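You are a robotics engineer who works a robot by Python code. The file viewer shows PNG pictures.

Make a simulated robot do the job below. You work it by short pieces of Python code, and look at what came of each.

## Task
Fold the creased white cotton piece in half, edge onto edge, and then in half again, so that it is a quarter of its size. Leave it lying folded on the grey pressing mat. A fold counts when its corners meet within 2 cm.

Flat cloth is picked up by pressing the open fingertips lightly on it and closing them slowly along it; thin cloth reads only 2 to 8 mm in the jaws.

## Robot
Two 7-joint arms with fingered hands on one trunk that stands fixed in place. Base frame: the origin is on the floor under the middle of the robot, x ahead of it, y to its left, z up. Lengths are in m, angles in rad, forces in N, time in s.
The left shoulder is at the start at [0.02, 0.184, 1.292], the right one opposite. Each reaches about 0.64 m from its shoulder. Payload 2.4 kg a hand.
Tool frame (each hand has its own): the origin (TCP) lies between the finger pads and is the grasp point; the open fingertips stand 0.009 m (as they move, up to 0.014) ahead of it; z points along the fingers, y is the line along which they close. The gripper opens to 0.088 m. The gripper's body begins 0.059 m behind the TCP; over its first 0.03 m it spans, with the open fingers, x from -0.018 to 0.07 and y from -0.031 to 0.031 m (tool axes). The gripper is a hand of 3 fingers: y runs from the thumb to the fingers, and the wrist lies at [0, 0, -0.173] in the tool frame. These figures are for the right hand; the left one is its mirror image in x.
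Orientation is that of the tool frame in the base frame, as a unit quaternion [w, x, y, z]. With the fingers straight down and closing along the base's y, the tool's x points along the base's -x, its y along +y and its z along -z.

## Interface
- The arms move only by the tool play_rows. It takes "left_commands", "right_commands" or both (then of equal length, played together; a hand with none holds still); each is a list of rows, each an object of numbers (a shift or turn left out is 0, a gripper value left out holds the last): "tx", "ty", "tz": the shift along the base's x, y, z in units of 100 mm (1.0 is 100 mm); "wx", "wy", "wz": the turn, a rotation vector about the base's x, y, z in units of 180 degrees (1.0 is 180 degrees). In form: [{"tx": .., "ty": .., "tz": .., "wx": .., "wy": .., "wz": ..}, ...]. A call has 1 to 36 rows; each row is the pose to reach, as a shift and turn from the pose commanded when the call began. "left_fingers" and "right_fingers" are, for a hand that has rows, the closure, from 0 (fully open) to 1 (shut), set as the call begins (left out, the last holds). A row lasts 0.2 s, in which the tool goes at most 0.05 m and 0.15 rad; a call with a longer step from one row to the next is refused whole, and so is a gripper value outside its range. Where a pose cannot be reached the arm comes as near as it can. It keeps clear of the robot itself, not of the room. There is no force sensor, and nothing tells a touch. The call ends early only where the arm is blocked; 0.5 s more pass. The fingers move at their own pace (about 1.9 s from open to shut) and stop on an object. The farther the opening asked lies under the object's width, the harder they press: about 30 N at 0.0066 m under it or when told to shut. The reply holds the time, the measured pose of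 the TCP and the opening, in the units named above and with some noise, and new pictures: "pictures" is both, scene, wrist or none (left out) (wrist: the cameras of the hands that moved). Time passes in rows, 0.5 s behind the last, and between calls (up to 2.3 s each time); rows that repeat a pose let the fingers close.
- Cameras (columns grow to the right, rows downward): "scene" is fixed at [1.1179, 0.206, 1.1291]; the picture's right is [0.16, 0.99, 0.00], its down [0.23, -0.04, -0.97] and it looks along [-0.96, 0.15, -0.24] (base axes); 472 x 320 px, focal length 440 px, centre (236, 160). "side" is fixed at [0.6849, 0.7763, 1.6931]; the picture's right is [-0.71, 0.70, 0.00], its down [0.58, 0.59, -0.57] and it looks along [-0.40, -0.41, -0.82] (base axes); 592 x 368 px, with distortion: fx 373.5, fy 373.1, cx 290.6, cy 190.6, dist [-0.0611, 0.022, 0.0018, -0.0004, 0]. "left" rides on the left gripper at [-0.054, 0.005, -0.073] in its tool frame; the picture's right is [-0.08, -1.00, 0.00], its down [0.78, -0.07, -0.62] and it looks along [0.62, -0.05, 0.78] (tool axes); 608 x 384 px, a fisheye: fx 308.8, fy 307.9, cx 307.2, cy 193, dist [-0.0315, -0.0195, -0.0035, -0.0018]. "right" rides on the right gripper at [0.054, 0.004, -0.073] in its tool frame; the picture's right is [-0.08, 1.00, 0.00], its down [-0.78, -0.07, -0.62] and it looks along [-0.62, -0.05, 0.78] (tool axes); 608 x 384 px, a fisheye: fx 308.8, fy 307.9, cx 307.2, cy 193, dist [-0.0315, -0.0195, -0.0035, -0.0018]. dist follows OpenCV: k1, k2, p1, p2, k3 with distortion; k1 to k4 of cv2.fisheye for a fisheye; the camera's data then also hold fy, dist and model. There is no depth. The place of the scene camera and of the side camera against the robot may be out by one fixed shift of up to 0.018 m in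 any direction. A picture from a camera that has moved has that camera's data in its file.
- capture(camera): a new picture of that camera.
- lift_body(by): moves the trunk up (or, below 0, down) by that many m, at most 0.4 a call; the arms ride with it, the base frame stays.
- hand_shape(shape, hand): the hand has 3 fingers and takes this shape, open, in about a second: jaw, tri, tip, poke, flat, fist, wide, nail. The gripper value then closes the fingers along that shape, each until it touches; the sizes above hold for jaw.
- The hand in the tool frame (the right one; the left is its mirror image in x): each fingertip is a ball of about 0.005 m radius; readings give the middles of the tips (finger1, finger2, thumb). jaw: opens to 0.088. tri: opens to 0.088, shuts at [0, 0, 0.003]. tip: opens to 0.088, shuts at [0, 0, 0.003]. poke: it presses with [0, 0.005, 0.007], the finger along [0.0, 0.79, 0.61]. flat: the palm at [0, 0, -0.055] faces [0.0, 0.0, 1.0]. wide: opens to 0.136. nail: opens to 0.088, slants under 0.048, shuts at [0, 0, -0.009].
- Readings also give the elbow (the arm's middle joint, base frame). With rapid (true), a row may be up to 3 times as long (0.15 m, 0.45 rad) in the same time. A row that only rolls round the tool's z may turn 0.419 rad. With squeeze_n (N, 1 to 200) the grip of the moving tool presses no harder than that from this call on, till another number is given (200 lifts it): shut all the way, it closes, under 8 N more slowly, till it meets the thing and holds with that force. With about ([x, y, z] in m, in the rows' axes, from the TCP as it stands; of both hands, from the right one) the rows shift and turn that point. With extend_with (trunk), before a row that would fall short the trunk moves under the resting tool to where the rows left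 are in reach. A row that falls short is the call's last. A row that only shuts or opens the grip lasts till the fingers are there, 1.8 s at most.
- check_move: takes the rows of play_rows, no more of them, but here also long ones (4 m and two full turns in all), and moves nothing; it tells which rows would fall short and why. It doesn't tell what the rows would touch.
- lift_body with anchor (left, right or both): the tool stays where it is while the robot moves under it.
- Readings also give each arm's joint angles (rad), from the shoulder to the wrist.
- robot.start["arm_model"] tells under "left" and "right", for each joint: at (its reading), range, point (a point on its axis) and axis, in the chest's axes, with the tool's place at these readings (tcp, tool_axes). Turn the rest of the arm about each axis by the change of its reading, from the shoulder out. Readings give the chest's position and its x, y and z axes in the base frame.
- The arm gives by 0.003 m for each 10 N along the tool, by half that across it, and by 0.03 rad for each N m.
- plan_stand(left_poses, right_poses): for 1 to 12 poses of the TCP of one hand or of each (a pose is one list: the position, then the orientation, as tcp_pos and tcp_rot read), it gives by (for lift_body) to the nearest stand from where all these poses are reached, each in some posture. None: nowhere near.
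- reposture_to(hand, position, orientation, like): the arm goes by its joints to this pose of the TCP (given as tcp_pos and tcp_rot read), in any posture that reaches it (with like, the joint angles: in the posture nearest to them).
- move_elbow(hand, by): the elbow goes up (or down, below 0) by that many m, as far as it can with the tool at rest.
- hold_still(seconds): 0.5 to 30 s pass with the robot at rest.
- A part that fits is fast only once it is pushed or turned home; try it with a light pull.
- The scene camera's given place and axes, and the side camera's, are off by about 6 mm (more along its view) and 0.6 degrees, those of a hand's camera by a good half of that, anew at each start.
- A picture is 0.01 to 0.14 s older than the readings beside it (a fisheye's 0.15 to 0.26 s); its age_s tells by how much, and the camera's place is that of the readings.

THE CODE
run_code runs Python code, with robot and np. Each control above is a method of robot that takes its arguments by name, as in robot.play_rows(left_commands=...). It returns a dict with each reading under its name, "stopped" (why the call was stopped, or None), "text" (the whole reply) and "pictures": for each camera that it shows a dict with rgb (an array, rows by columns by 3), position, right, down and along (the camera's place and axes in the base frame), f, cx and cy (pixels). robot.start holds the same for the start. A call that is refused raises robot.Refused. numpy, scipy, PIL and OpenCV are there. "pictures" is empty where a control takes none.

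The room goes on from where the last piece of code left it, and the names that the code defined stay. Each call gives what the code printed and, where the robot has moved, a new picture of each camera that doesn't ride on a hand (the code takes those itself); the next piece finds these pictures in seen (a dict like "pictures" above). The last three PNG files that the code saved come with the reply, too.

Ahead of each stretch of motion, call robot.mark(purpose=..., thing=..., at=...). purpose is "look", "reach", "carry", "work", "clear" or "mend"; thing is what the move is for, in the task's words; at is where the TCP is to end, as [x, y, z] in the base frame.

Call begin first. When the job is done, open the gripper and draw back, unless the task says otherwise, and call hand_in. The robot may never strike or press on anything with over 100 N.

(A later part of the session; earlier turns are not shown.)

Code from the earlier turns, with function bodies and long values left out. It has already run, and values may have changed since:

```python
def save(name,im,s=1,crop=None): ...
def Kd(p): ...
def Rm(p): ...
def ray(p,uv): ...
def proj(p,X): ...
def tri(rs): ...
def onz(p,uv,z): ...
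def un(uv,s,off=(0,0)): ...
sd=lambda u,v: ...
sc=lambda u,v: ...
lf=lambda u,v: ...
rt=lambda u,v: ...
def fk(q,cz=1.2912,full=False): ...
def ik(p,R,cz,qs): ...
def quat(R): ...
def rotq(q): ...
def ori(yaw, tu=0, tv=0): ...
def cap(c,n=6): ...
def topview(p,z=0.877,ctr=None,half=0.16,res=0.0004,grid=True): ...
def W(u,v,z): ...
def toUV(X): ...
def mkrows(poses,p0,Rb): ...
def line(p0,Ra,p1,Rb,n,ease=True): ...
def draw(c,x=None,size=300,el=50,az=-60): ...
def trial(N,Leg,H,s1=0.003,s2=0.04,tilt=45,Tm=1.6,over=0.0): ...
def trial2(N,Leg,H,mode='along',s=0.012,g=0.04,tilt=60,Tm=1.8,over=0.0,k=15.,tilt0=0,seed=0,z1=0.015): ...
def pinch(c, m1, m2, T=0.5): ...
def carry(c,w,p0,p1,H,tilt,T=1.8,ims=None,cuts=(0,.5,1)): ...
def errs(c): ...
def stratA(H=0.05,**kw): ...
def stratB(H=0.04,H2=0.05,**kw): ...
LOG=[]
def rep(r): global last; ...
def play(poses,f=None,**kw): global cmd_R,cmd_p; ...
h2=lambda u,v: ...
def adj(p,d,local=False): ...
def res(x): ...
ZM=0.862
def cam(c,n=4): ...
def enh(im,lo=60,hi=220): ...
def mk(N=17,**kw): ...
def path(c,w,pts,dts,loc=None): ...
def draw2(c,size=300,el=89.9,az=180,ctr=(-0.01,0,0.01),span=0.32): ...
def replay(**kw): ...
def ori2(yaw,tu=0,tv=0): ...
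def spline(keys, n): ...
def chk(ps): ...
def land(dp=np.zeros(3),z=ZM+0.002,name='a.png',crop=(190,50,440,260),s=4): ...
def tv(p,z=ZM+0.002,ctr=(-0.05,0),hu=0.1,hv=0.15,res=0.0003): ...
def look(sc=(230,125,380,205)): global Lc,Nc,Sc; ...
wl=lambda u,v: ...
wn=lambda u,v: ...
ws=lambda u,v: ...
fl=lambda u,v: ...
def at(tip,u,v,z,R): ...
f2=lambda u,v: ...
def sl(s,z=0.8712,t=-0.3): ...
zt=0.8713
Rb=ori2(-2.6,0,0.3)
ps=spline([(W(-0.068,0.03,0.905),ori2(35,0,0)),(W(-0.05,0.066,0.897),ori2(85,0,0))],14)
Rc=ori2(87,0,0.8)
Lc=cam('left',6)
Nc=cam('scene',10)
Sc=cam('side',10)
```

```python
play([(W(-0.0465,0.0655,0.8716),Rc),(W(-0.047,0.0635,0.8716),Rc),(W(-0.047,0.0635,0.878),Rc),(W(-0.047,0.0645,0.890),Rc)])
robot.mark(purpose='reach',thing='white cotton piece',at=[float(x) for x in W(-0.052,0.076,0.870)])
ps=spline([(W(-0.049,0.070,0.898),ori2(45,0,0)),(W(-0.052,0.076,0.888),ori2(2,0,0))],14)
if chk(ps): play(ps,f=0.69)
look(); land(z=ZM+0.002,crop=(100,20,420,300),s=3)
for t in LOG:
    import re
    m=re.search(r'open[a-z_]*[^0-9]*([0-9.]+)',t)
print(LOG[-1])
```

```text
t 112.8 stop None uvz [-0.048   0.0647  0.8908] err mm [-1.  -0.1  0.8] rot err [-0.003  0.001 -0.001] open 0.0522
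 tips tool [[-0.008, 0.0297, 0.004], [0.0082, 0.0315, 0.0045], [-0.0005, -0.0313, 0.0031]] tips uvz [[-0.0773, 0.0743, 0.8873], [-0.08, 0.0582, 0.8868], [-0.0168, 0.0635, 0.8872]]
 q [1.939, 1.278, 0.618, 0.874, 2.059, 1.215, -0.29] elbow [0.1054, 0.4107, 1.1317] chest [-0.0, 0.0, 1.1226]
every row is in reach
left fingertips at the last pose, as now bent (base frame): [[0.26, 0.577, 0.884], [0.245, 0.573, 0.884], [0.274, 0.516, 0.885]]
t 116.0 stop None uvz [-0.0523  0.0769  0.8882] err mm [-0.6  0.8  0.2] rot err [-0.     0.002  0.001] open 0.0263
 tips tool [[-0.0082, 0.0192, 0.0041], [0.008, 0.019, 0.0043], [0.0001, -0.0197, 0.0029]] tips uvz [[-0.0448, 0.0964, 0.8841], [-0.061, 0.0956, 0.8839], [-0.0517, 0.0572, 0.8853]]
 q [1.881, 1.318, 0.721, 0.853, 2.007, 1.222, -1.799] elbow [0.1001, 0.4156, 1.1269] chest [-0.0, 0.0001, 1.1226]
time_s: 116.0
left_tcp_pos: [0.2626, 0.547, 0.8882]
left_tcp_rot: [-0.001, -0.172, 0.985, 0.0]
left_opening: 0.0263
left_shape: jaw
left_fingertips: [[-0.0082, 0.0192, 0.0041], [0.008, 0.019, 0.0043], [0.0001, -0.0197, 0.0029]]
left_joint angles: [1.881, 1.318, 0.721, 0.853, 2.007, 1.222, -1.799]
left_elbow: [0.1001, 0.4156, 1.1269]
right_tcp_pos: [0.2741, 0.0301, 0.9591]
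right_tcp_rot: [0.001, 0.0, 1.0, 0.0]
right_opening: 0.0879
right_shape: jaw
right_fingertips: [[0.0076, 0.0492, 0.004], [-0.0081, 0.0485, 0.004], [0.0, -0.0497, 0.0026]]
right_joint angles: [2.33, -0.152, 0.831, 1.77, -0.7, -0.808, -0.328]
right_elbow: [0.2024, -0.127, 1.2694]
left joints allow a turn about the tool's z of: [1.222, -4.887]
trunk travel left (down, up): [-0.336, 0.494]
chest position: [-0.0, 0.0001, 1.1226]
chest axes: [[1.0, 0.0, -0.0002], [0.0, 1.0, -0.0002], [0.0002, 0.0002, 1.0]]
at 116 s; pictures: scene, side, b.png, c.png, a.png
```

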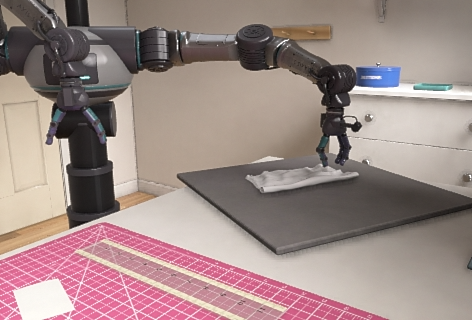

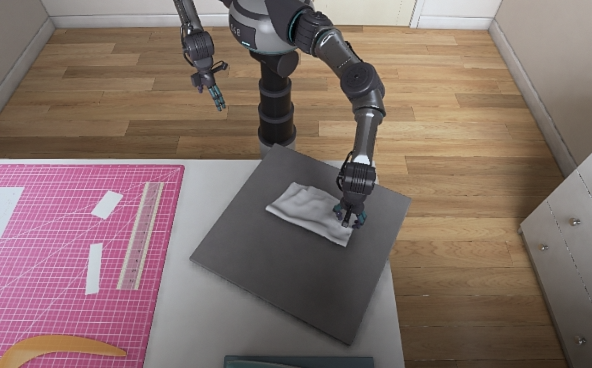

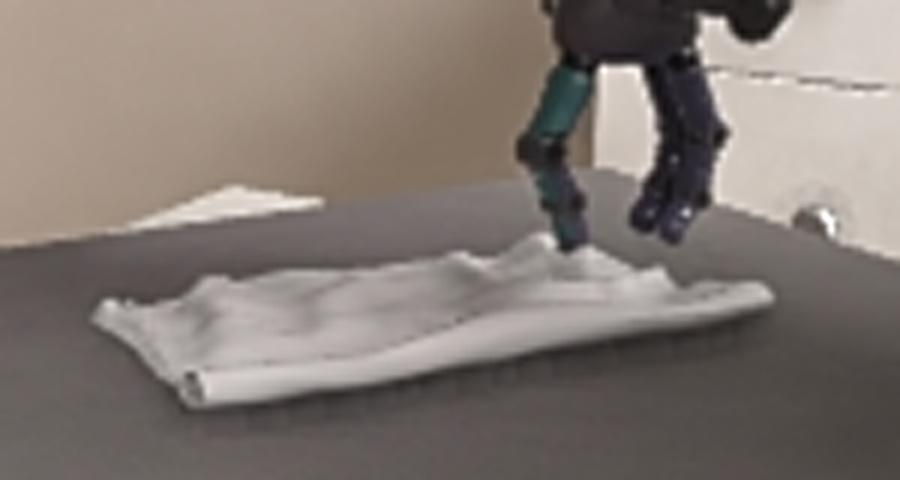

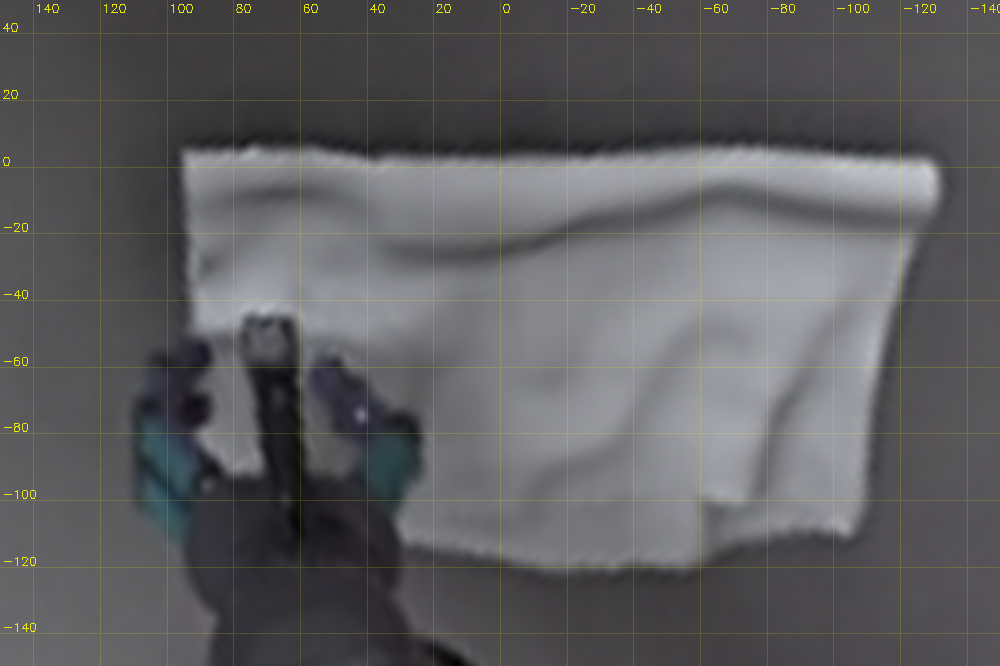

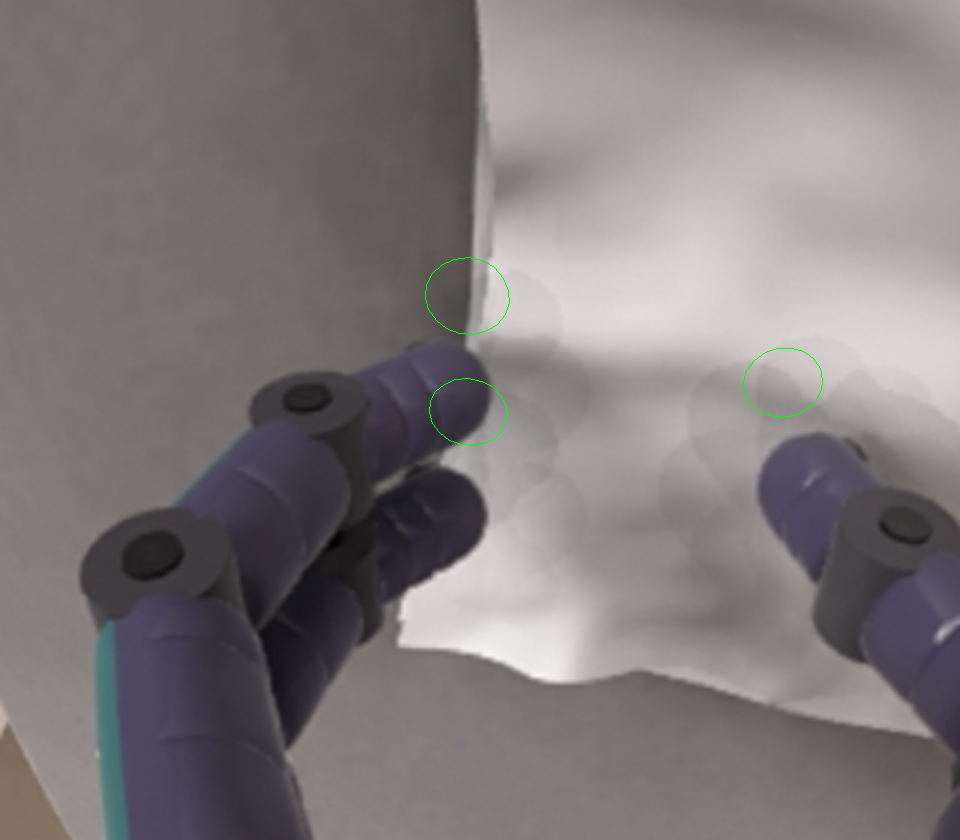

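```python
Rg=ori2(-2,0,0)
robot.mark(purpose='reach',thing='white cotton piece',at=[float(x) for x in W(-0.0525,0.071,0.8692)])
play([(W(-0.052,0.0825,0.880),Rg),(W(-0.052,0.0835,0.873),Rg),(W(-0.052,0.0835,0.8698),Rg)])
look(); 
```

```text
t 116.9 stop None uvz [-0.0518  0.0845  0.8716] err mm [-0.2  1.   1.8] rot err [-0.     0.002 -0.003] open 0.0267
 tips tool [[-0.0079, 0.0178, 0.0047], [0.008, 0.019, 0.0043], [0.0001, -0.0197, 0.0029]] tips uvz [[-0.0433, 0.102, 0.8669], [-0.0591, 0.1038, 0.8673], [-0.0527, 0.0648, 0.8687]]
 q [1.724, 1.265, 0.747, 0.733, 2.138, 1.178, -1.969] elbow [0.111, 0.4075, 1.1147] chest [0.0004, -0.0001, 1.1219]
at 117 s; pictures: scene, side, a.png, b.png, c.png
```

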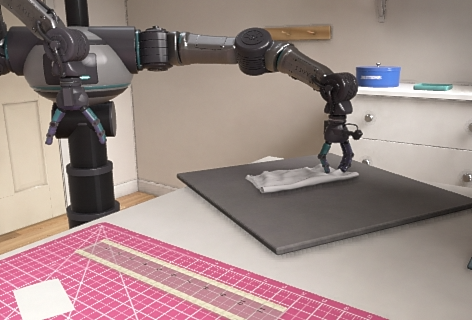

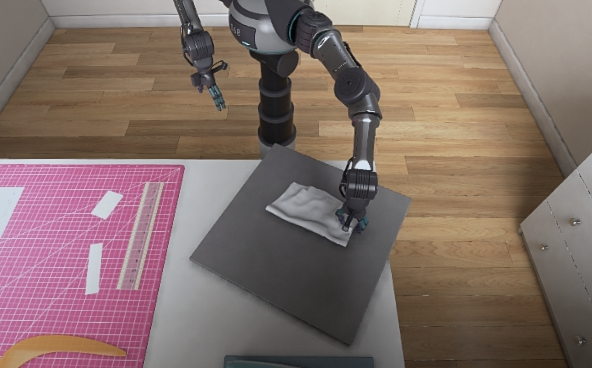

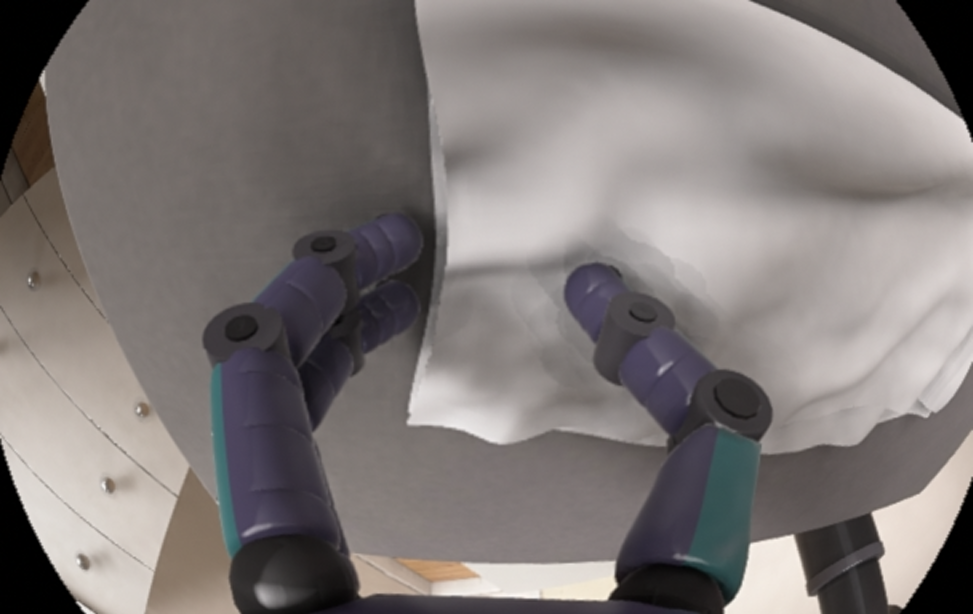

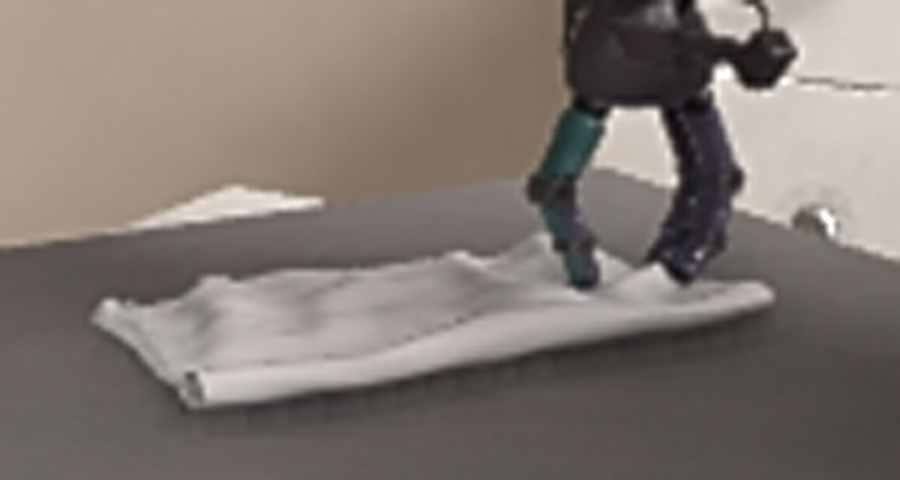

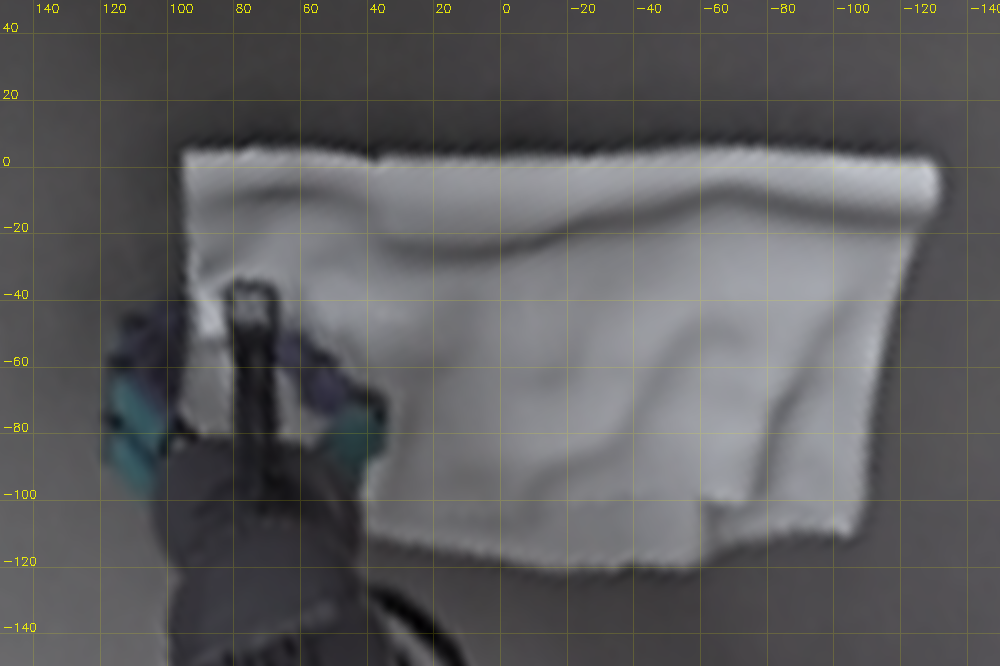

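```python
play([(W(-0.052,0.0785,0.8697),Rg),(W(-0.052,0.074,0.8695),Rg),(W(-0.052,0.071,0.8694),Rg),(W(-0.052,0.071,0.8694),Rg),(W(-0.052,0.071,0.8694),Rg)],f=1.0)
look()
```

```text
t 118.4 stop None uvz [-0.0522  0.0737  0.8727] err mm [-1.   2.5  3.3] rot err [ 0.002 -0.002 -0.003] open 0.0
 tips tool [[-0.0081, 0.0039, 0.0044], [0.0078, 0.0038, 0.004], [-0.0005, -0.0082, 0.0028]] tips uvz [[-0.0439, 0.0773, 0.8683], [-0.0598, 0.0778, 0.8687], [-0.052, 0.0655, 0.8699]]
 q [1.798, 1.297, 0.728, 0.846, 2.061, 1.162, -1.878] elbow [0.102, 0.409, 1.1218] chest [0.0, 0.0002, 1.1219]
at 119 s; pictures: scene, side, a.png, b.png, c.png
```

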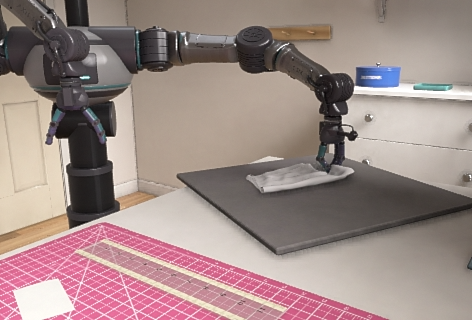

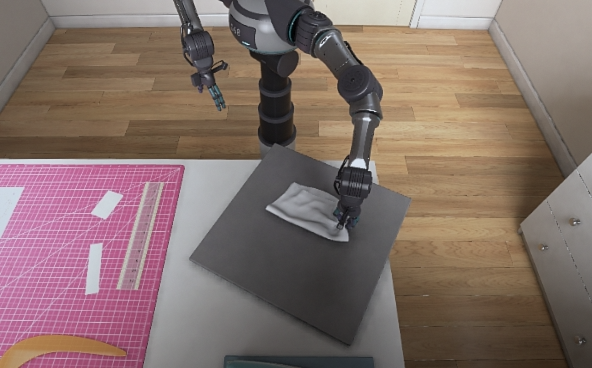

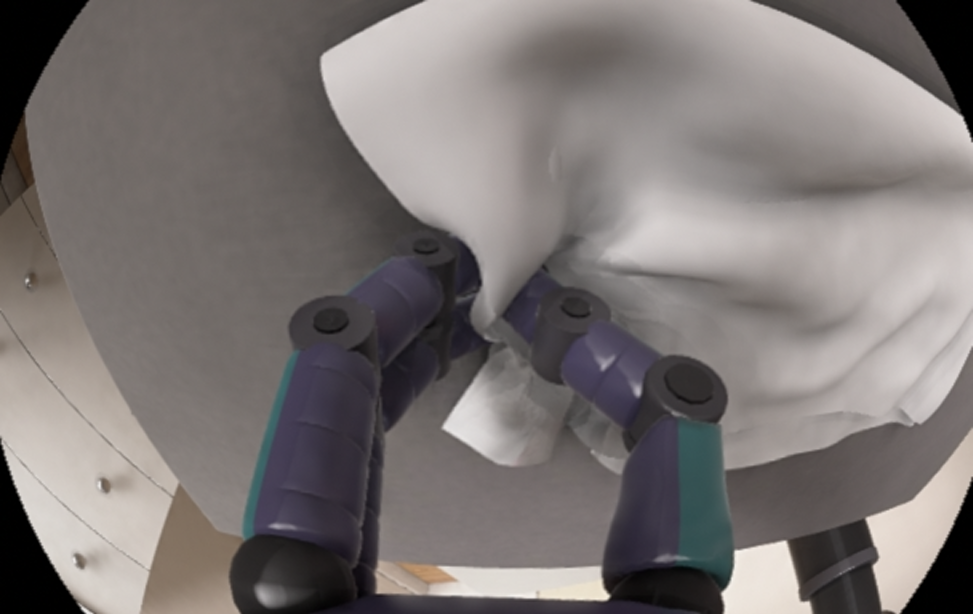

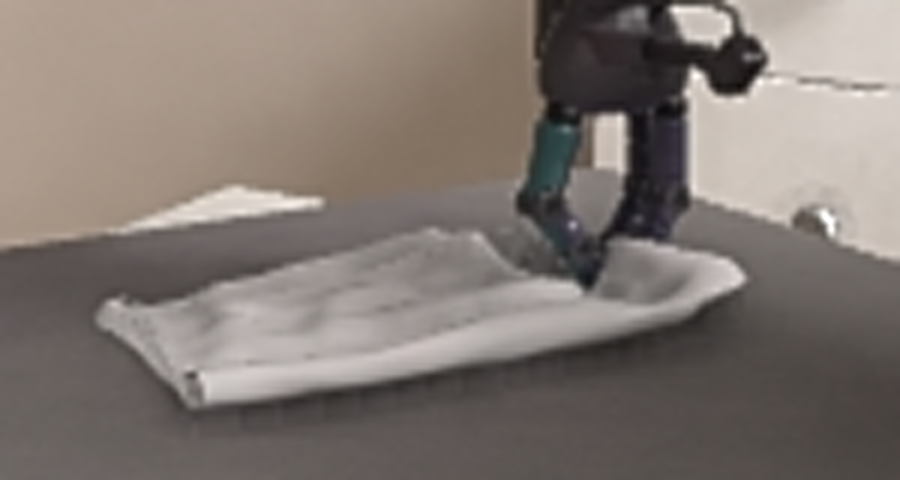

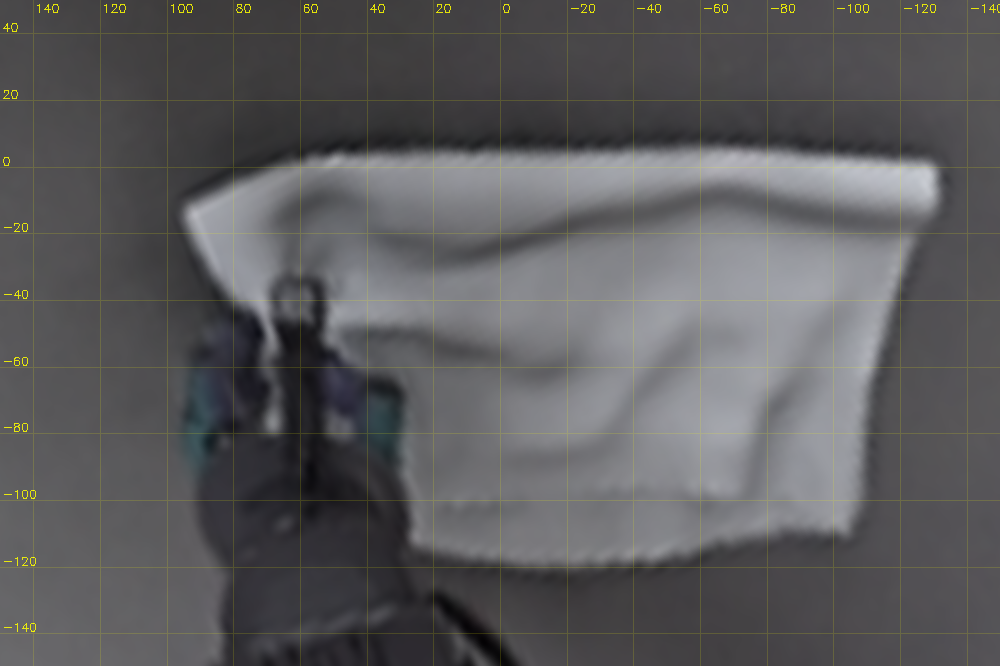

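```python
robot.mark(purpose='work',thing='white cotton piece',at=[float(x) for x in W(-0.056,-0.09,0.892)])
ps=spline([(W(-0.052,0.066,0.884),ori2(-2,0,0)),(W(-0.052,0.052,0.904),ori2(-2,0,0)),(W(-0.053,0.025,0.927),ori2(-3,0,5))],8)
if chk(ps): play(ps)
look((230,105,380,205))
save('c.png',Sc['rgb'],6,(250,150,400,260))
```

```text
every row is in reach
left fingertips at the last pose, as now bent (base frame): [[0.285, 0.5, 0.924], [0.27, 0.496, 0.924], [0.279, 0.493, 0.926]]
t 121.1 stop None uvz [-0.0516  0.0263  0.9282] err mm [0.9 1.6 1.2] rot err [-0.001  0.001  0.003] open 0.0
 tips tool [[-0.0078, -0.0003, 0.0032], [0.0079, 0.0002, 0.003], [-0.0003, -0.0043, 0.0007]] tips uvz [[-0.0438, 0.0259, 0.925], [-0.0595, 0.0271, 0.9252], [-0.0515, 0.022, 0.9271]]
 q [2.211, 1.436, 0.73, 1.304, 1.616, 1.403, -1.473] elbow [0.0685, 0.4187, 1.1377] chest [0.0014, 0.0011, 1.1225]
at 121 s; pictures: scene, side, a.png, b.png, c.png
```

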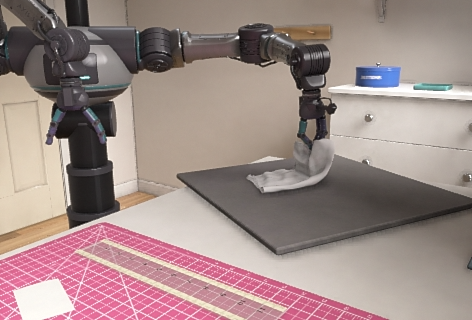

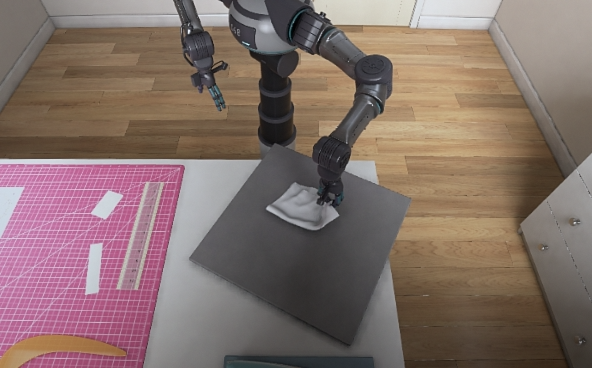

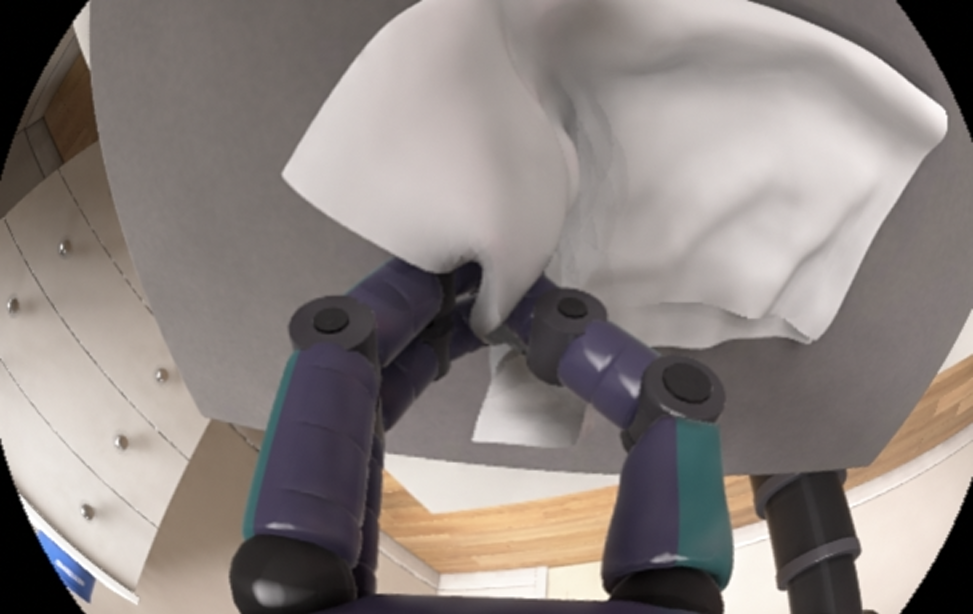

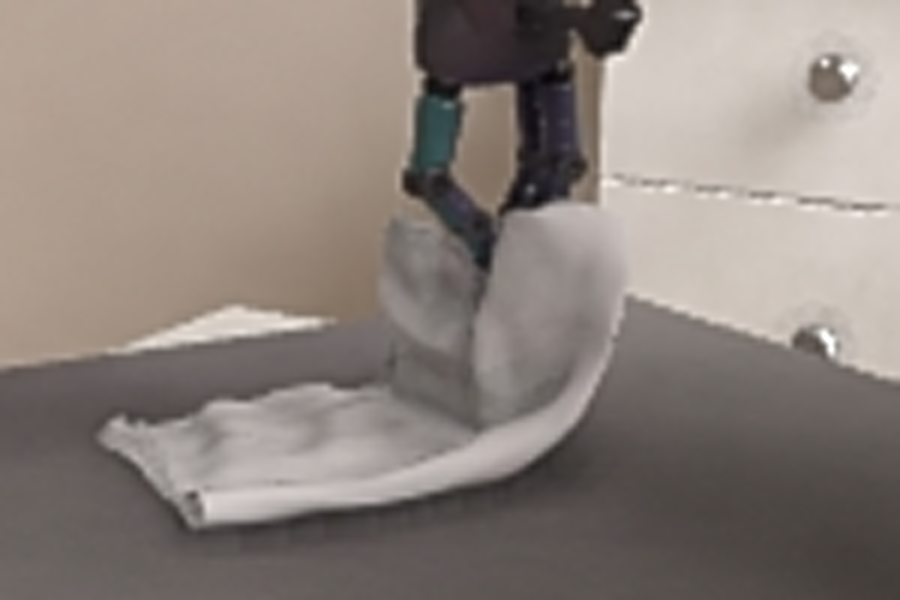

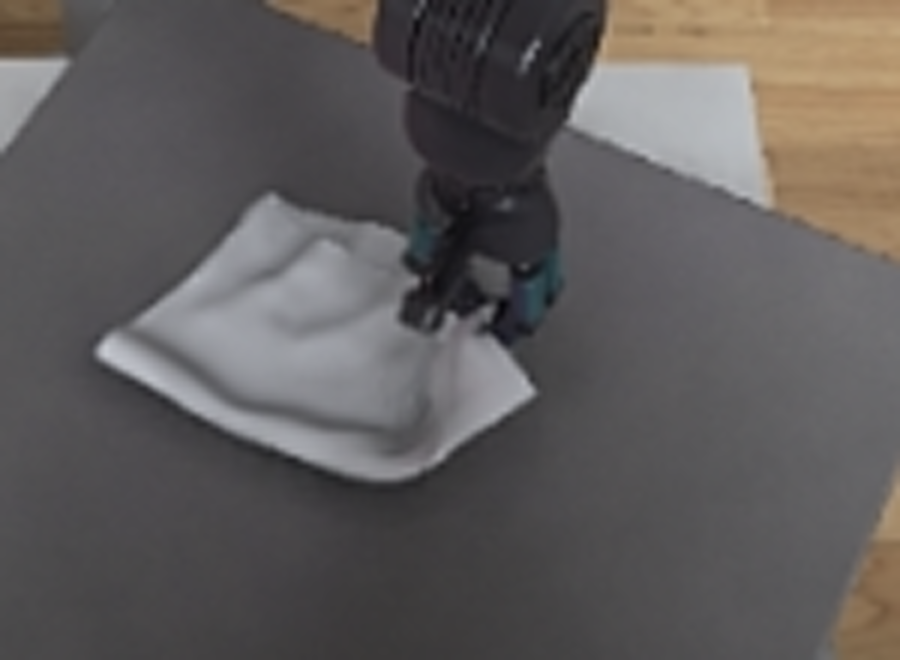

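```python
ps=spline([(W(-0.053,-0.012,0.935),ori2(-4,0,20)),(W(-0.054,-0.048,0.922),ori2(-6,0,40)),(W(-0.055,-0.075,0.903),ori2(-8,0,55))],10)
if chk(ps): play(ps)
look((210,105,360,205))
```

```text
every row is in reach
left fingertips at the last pose, as now bent (base frame): [[0.314, 0.406, 0.902], [0.298, 0.403, 0.902], [0.306, 0.4, 0.899]]
t 123.6 stop None uvz [-0.0537 -0.0751  0.9022] err mm [ 1.3  0.3 -0.8] rot err [0.004 0.004 0.   ] open 0.0
 tips tool [[-0.0078, -0.0003, 0.0032], [0.0077, 0.0013, 0.0033], [0.0001, -0.0042, 0.0018]] tips uvz [[-0.0456, -0.0738, 0.9001], [-0.0608, -0.0707, 0.9014], [-0.0539, -0.076, 0.8977]]
 q [1.841, 0.838, 0.635, 1.702, 1.155, 1.66, -0.482] elbow [0.1916, 0.354, 1.1459] chest [0.0016, 0.0009, 1.1226]
at 124 s; pictures: scene, side, a.png, b.png, c.png
```

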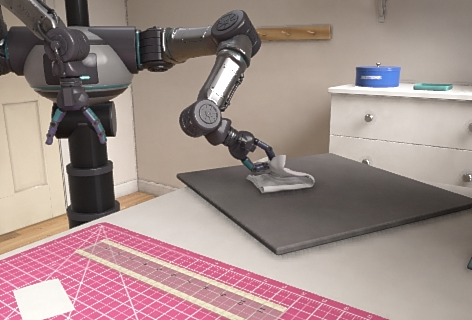

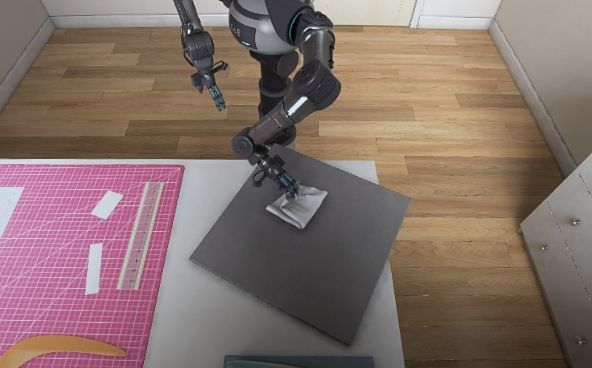

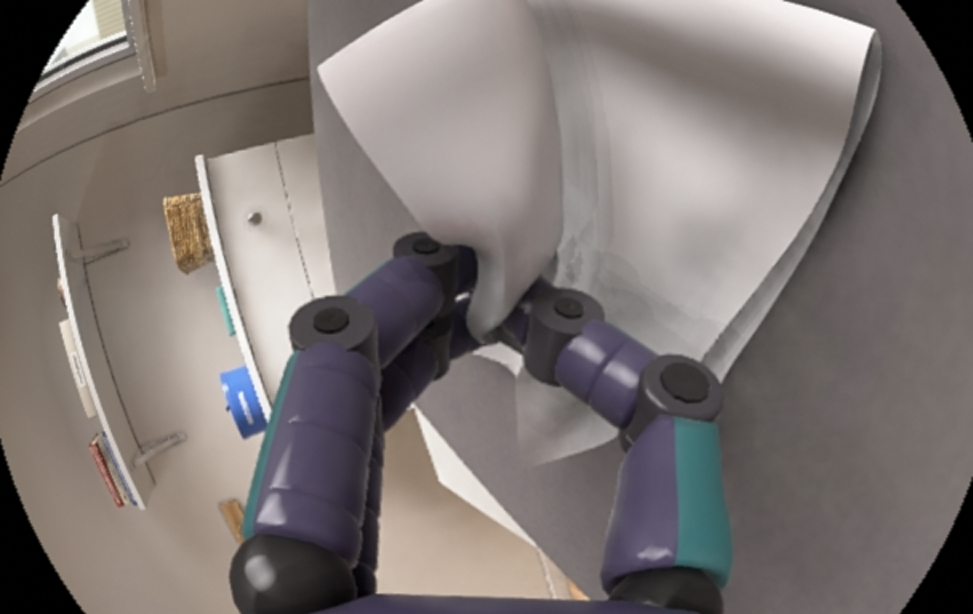

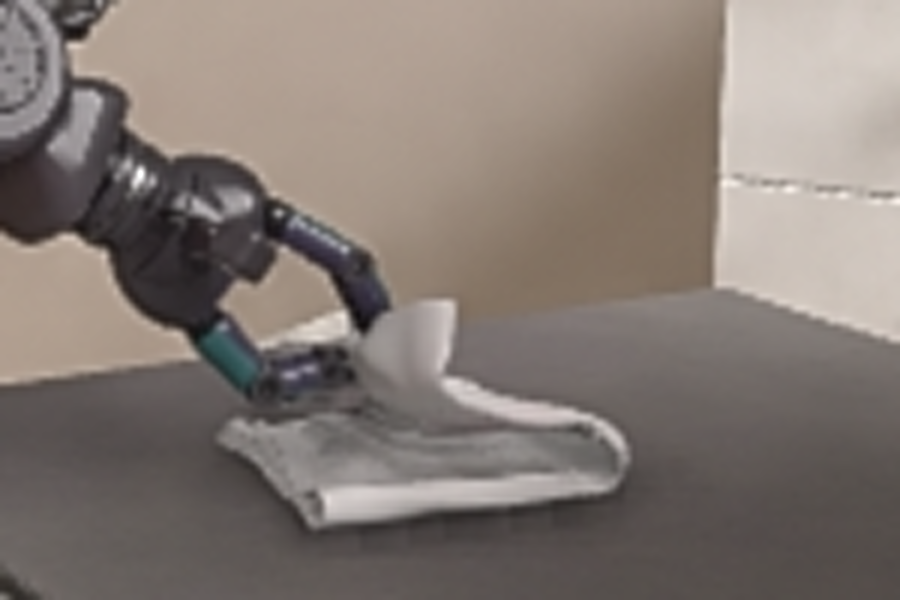

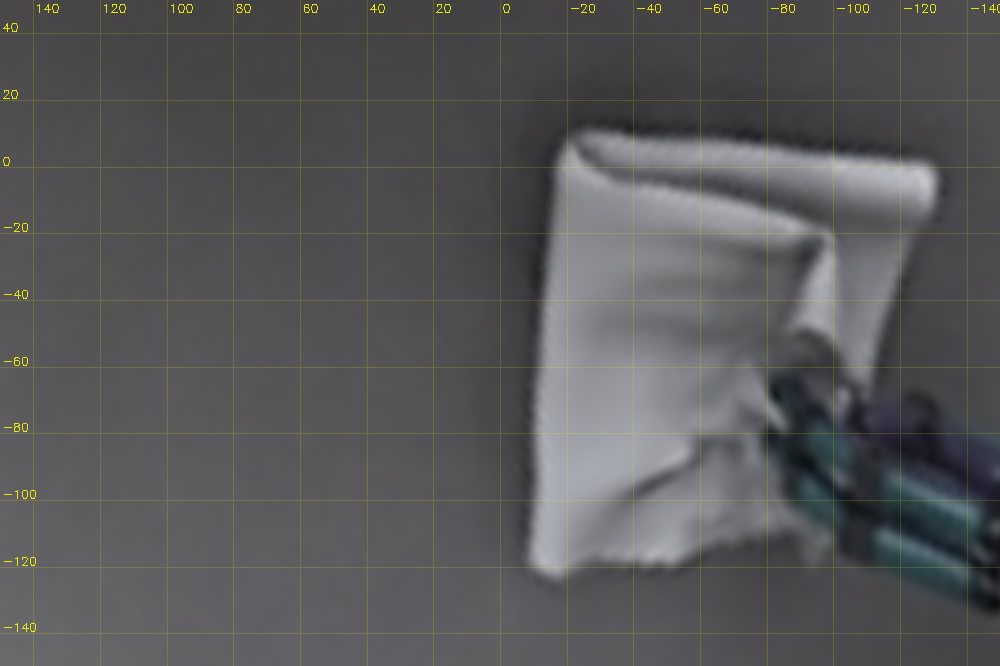

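```python
Lc=cam('left',6); Nc=cam('scene',10); Sc=cam('side',10)
save('a.png',enh(Lc['rgb'],40,200),4,(260,140,490,320))
save('b.png',enh(Nc['rgb'],30,220),13,(240,148,320,198))
save('c.png',enh(Sc['rgb'],30,200),13,(260,172,335,234))
r1=ray(Lc,un((318,68),1.6)); r2=ray(Nc,un((455,300),6,(210,105)))
X,e=tri([r1,r2]); print('FL',toUV(X),e)
```

```text
FL [-0.0129 -0.0687  0.9283] [0.0004, 0.0004]
at 124 s; pictures: a.png, b.png, c.png
```

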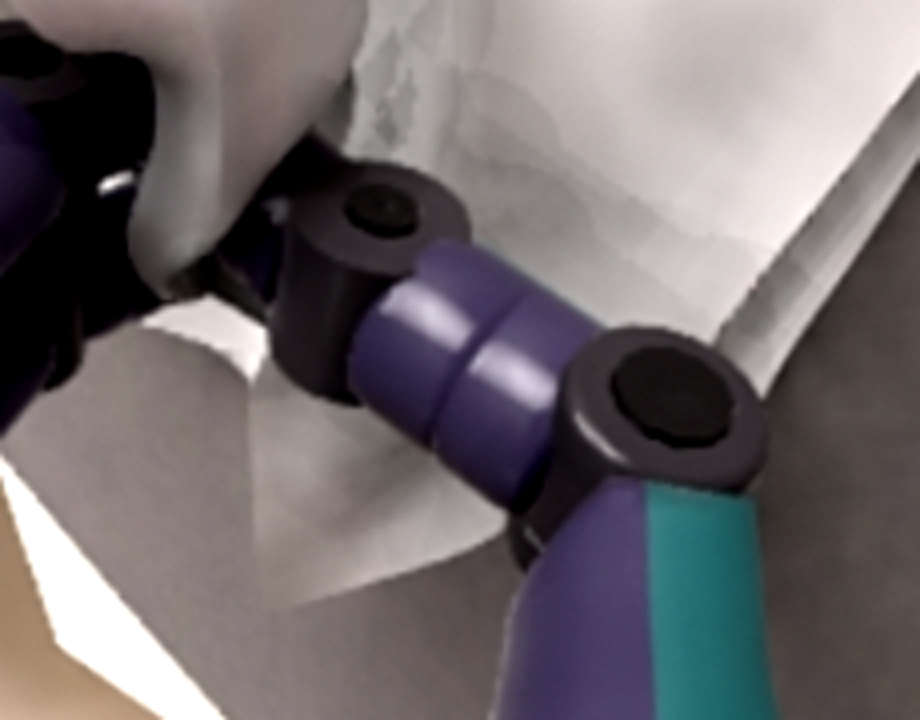

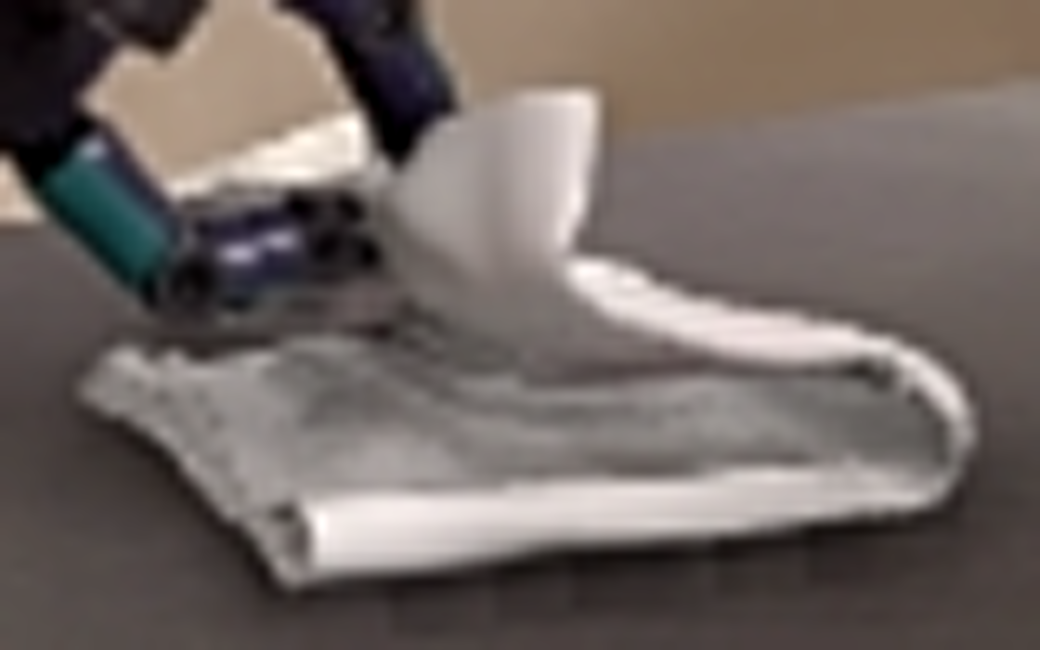

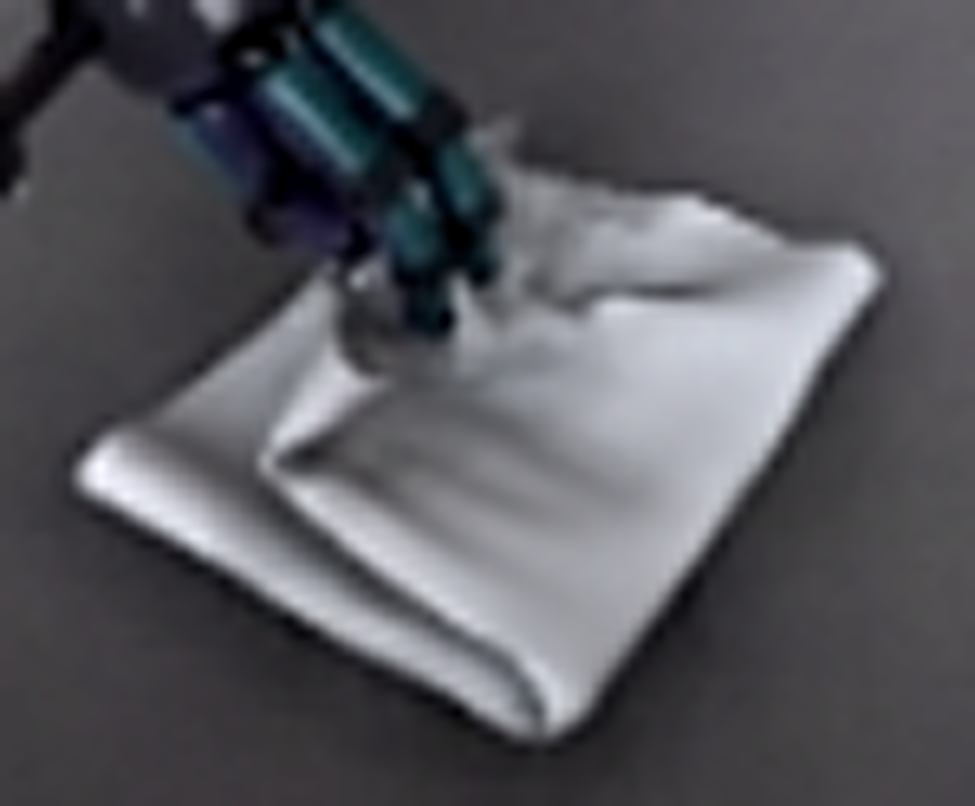

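```python
r1=ray(Lc,un((268,610),4,(260,140))); r2=ray(Sc,un((522,118),13,(260,172)))
X,e=tri([r1,r2]); print('corner',toUV(X),e, (proj(Nc,X)-[240,148]+.5)*13)
for px in [(250,378),(145,322),(505,525)]:
    o,d=ray(Lc,un(px,4,(260,140)))
    print(px)
    for t in (0.08,0.1,0.12,0.14):
        X=o+d*t; print('  ',toUV(X),((proj(Sc,X)-[260,172]+.5)*13).round(),((proj(Nc,X)-[240,148]+.5)*13).round())
r1=ray(Lc,un((670,395),4,(260,140))); r2=ray(Nc,un((195,285),13,(240,148)))
X,e=tri([r1,r2]); print('thumb knuckle',toUV(X),e)
for px in [(700,200),(700,290),(590,305),(790,243),(865,250),(545,735)]:
    print(px,[toUV(onz(Sc,un(px,13,(260,172)),z)) for z in (0.87,0.885,0.9)])
```

```text
corner [-0.0999 -0.0823  0.8972] [0.0012, 0.0012] [[221.2886 182.0433]]
(250, 378)
   [-0.0608 -0.0916  0.9087] [[389. 203.]] [[294. 173.]]
   [-0.0735 -0.0797  0.8989] [[473. 208.]] [[319. 206.]]
   [-0.0862 -0.0677  0.8892] [[555. 213.]] [[344. 239.]]
   [-0.0989 -0.0558  0.8794] [[635. 217.]] [[368. 270.]]
(145, 322)
   [-0.058  -0.0858  0.9129] [[409. 212.]] [[336. 145.]]
   [-0.07   -0.0724  0.9042] [[498. 219.]] [[371. 172.]]
   [-0.0821 -0.059   0.8955] [[585. 226.]] [[405. 199.]]
   [-0.0941 -0.0456  0.8868] [[671. 233.]] [[438. 224.]]
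(505, 525)
   [-0.0662 -0.108   0.9004] [[329. 176.]] [[182. 231.]]
   [-0.0803 -0.1001  0.8885] [[398. 175.]] [[183. 278.]]
   [-0.0943 -0.0922  0.8767] [[464. 173.]] [[184. 323.]]
   [-0.1084 -0.0844  0.8648] [[529. 172.]] [[184. 366.]]
thumb knuckle [-0.0533 -0.1136  0.8957] [0.0006, 0.0006]
(700, 200) [array([-0.115 , -0.0483,  0.87  ]), array([-0.1052, -0.0443,  0.885 ]), array([-0.0953, -0.0404,  0.9   ])]
(700, 290) [array([-0.0949, -0.0386,  0.87  ]), array([-0.0854, -0.0348,  0.885 ]), array([-0.0759, -0.031 ,  0.9   ])]
(590, 305) [array([-0.0813, -0.0567,  0.87  ]), array([-0.072 , -0.0526,  0.885 ]), array([-0.0628, -0.0484,  0.9   ])]
(790, 243) [array([-0.1139, -0.0274,  0.87  ]), array([-0.104 , -0.0238,  0.885 ]), array([-0.0942, -0.0202,  0.9   ])]
(865, 250) [array([-0.1194, -0.0131,  0.87  ]), array([-0.1095, -0.0098,  0.885 ]), array([-0.0995, -0.0065,  0.9   ])]
(545, 735) [array([ 0.0111, -0.0201,  0.87  ]), array([ 0.0186, -0.0166,  0.885 ]), array([ 0.0262, -0.0132,  0.9   ])]
at 124 s; pictures: none, as the robot has not moved
```

```python
Re=ori2(-9,0,56)
ps=spline([(W(-0.057,-0.087,0.892),Re)],3)
if chk(ps):
    play(ps)
    robot.mark(purpose='clear',thing='white cotton piece',at=[float(x) for x in W(-0.06,-0.15,0.905)])
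    play([(W(-0.057,-0.087,0.892),Re)],f=0.76)
look((210,105,360,205))
save('b.png',enh(Nc['rgb'],30,220),13,(235,148,315,198))
```

```text
every row is in reach
left fingertips at the last pose, as now bent (base frame): [[0.315, 0.394, 0.891], [0.3, 0.392, 0.892], [0.308, 0.388, 0.889]]
t 124.6 stop None uvz [-0.0562 -0.0873  0.8919] err mm [ 0.8  0.  -0.1] rot err [ 0.002 -0.004  0.003] open 0.0
 tips tool [[-0.0078, -0.0003, 0.0032], [0.0077, 0.0013, 0.0033], [0.0001, -0.0042, 0.0018]] tips uvz [[-0.0481, -0.086, 0.8899], [-0.0633, -0.0827, 0.8911], [-0.0564, -0.0881, 0.8874]]
 q [1.796, 0.792, 0.646, 1.698, 1.159, 1.662, -0.429] elbow [0.2006, 0.3445, 1.1407] chest [0.0016, 0.0009, 1.1226]
t 125.7 stop None uvz [-0.0563 -0.0871  0.8919] err mm [ 0.7  0.1 -0.1] rot err [ 0.002 -0.004  0.003] open 0.024
 tips tool [[-0.0076, 0.0167, 0.0029], [0.0084, 0.0173, 0.0031], [0.0002, -0.0168, 0.0006]] tips uvz [[-0.047, -0.0767, 0.9042], [-0.0627, -0.0738, 0.9045], [-0.0578, -0.0959, 0.8776]]
 q [1.796, 0.792, 0.646, 1.7, 1.159, 1.662, -0.429] elbow [0.2006, 0.3445, 1.1407] chest [0.0015, 0.001, 1.1226]
at 126 s; pictures: scene, side, a.png, c.png, b.png
```

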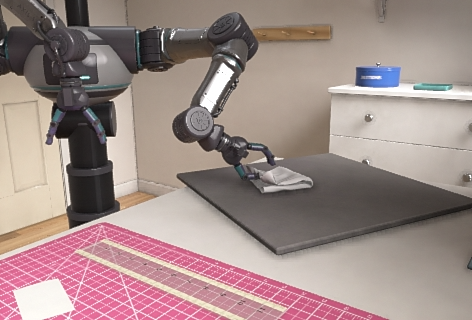

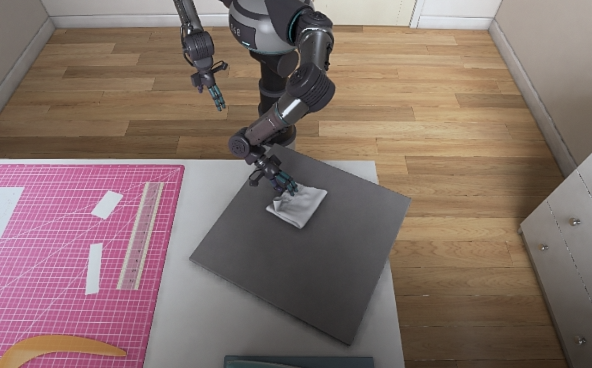

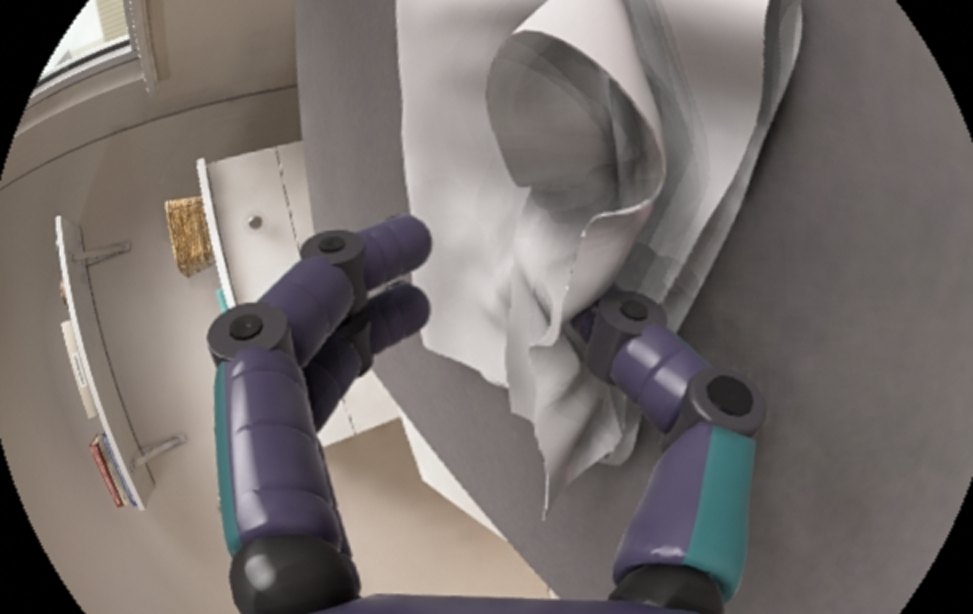

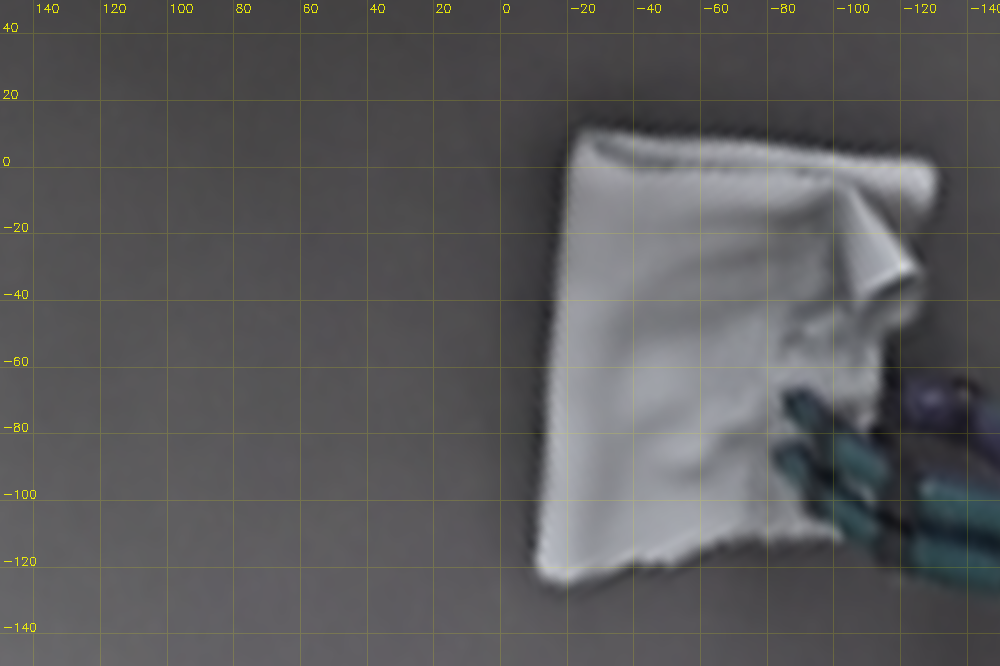

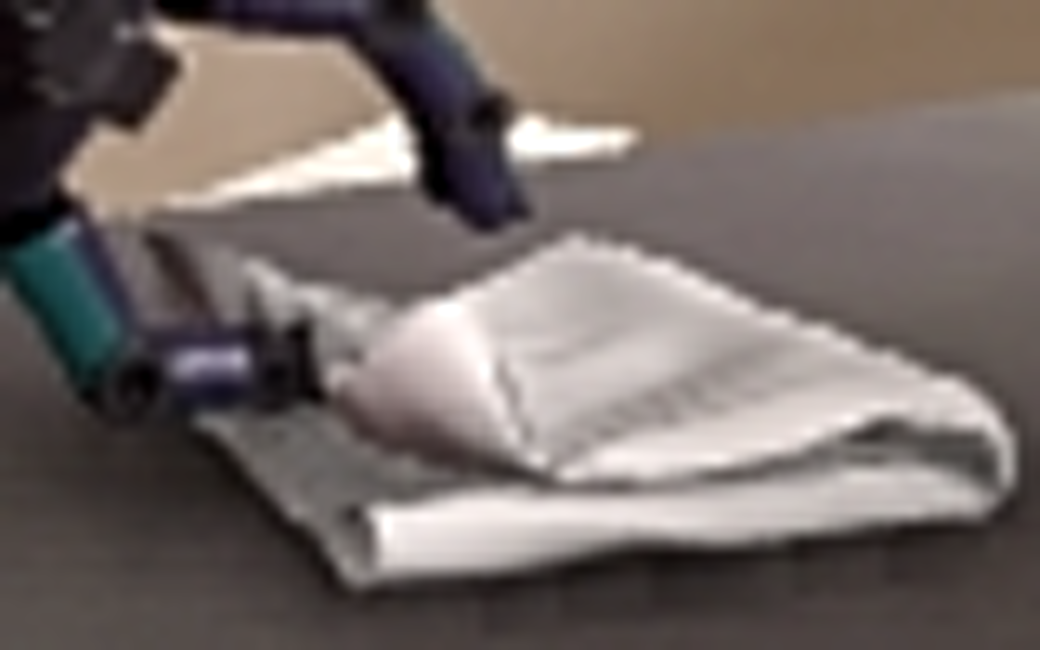

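```python
robot.mark(purpose='clear',thing='white cotton piece',at=[float(x) for x in W(-0.06,-0.135,0.93)])
ps=spline([(W(-0.059,-0.105,0.892),Re),(W(-0.061,-0.125,0.896),ori2(-9,0,54)),(W(-0.062,-0.137,0.912),ori2(-9,0,46)),(W(-0.06,-0.135,0.93),ori2(-9,0,35))],8)
if chk(ps): play(ps)
look((210,105,360,205))
save('b.png',enh(Nc['rgb'],30,220),13,(240,148,320,198))
```

```text
every row is in reach
left fingertips at the last pose, as now bent (base frame): [[0.325, 0.36, 0.938], [0.309, 0.357, 0.938], [0.322, 0.331, 0.919]]
t 127.7 stop None uvz [-0.0599 -0.1342  0.9288] err mm [-0.2  0.8 -1.2] rot err [ 0.007 -0.003 -0.001] open 0.0215
 tips tool [[-0.0081, 0.016, 0.0025], [0.0076, 0.016, 0.0035], [-0.0004, -0.0174, 0.003]] tips uvz [[-0.0497, -0.1211, 0.9361], [-0.0651, -0.1181, 0.9352], [-0.0614, -0.1465, 0.9163]]
 q [1.977, 0.918, 0.805, 1.819, 1.363, 1.607, -0.569] elbow [0.1766, 0.3622, 1.1694] chest [0.0015, 0.001, 1.1226]
at 128 s; pictures: scene, side, a.png, c.png, b.png
```

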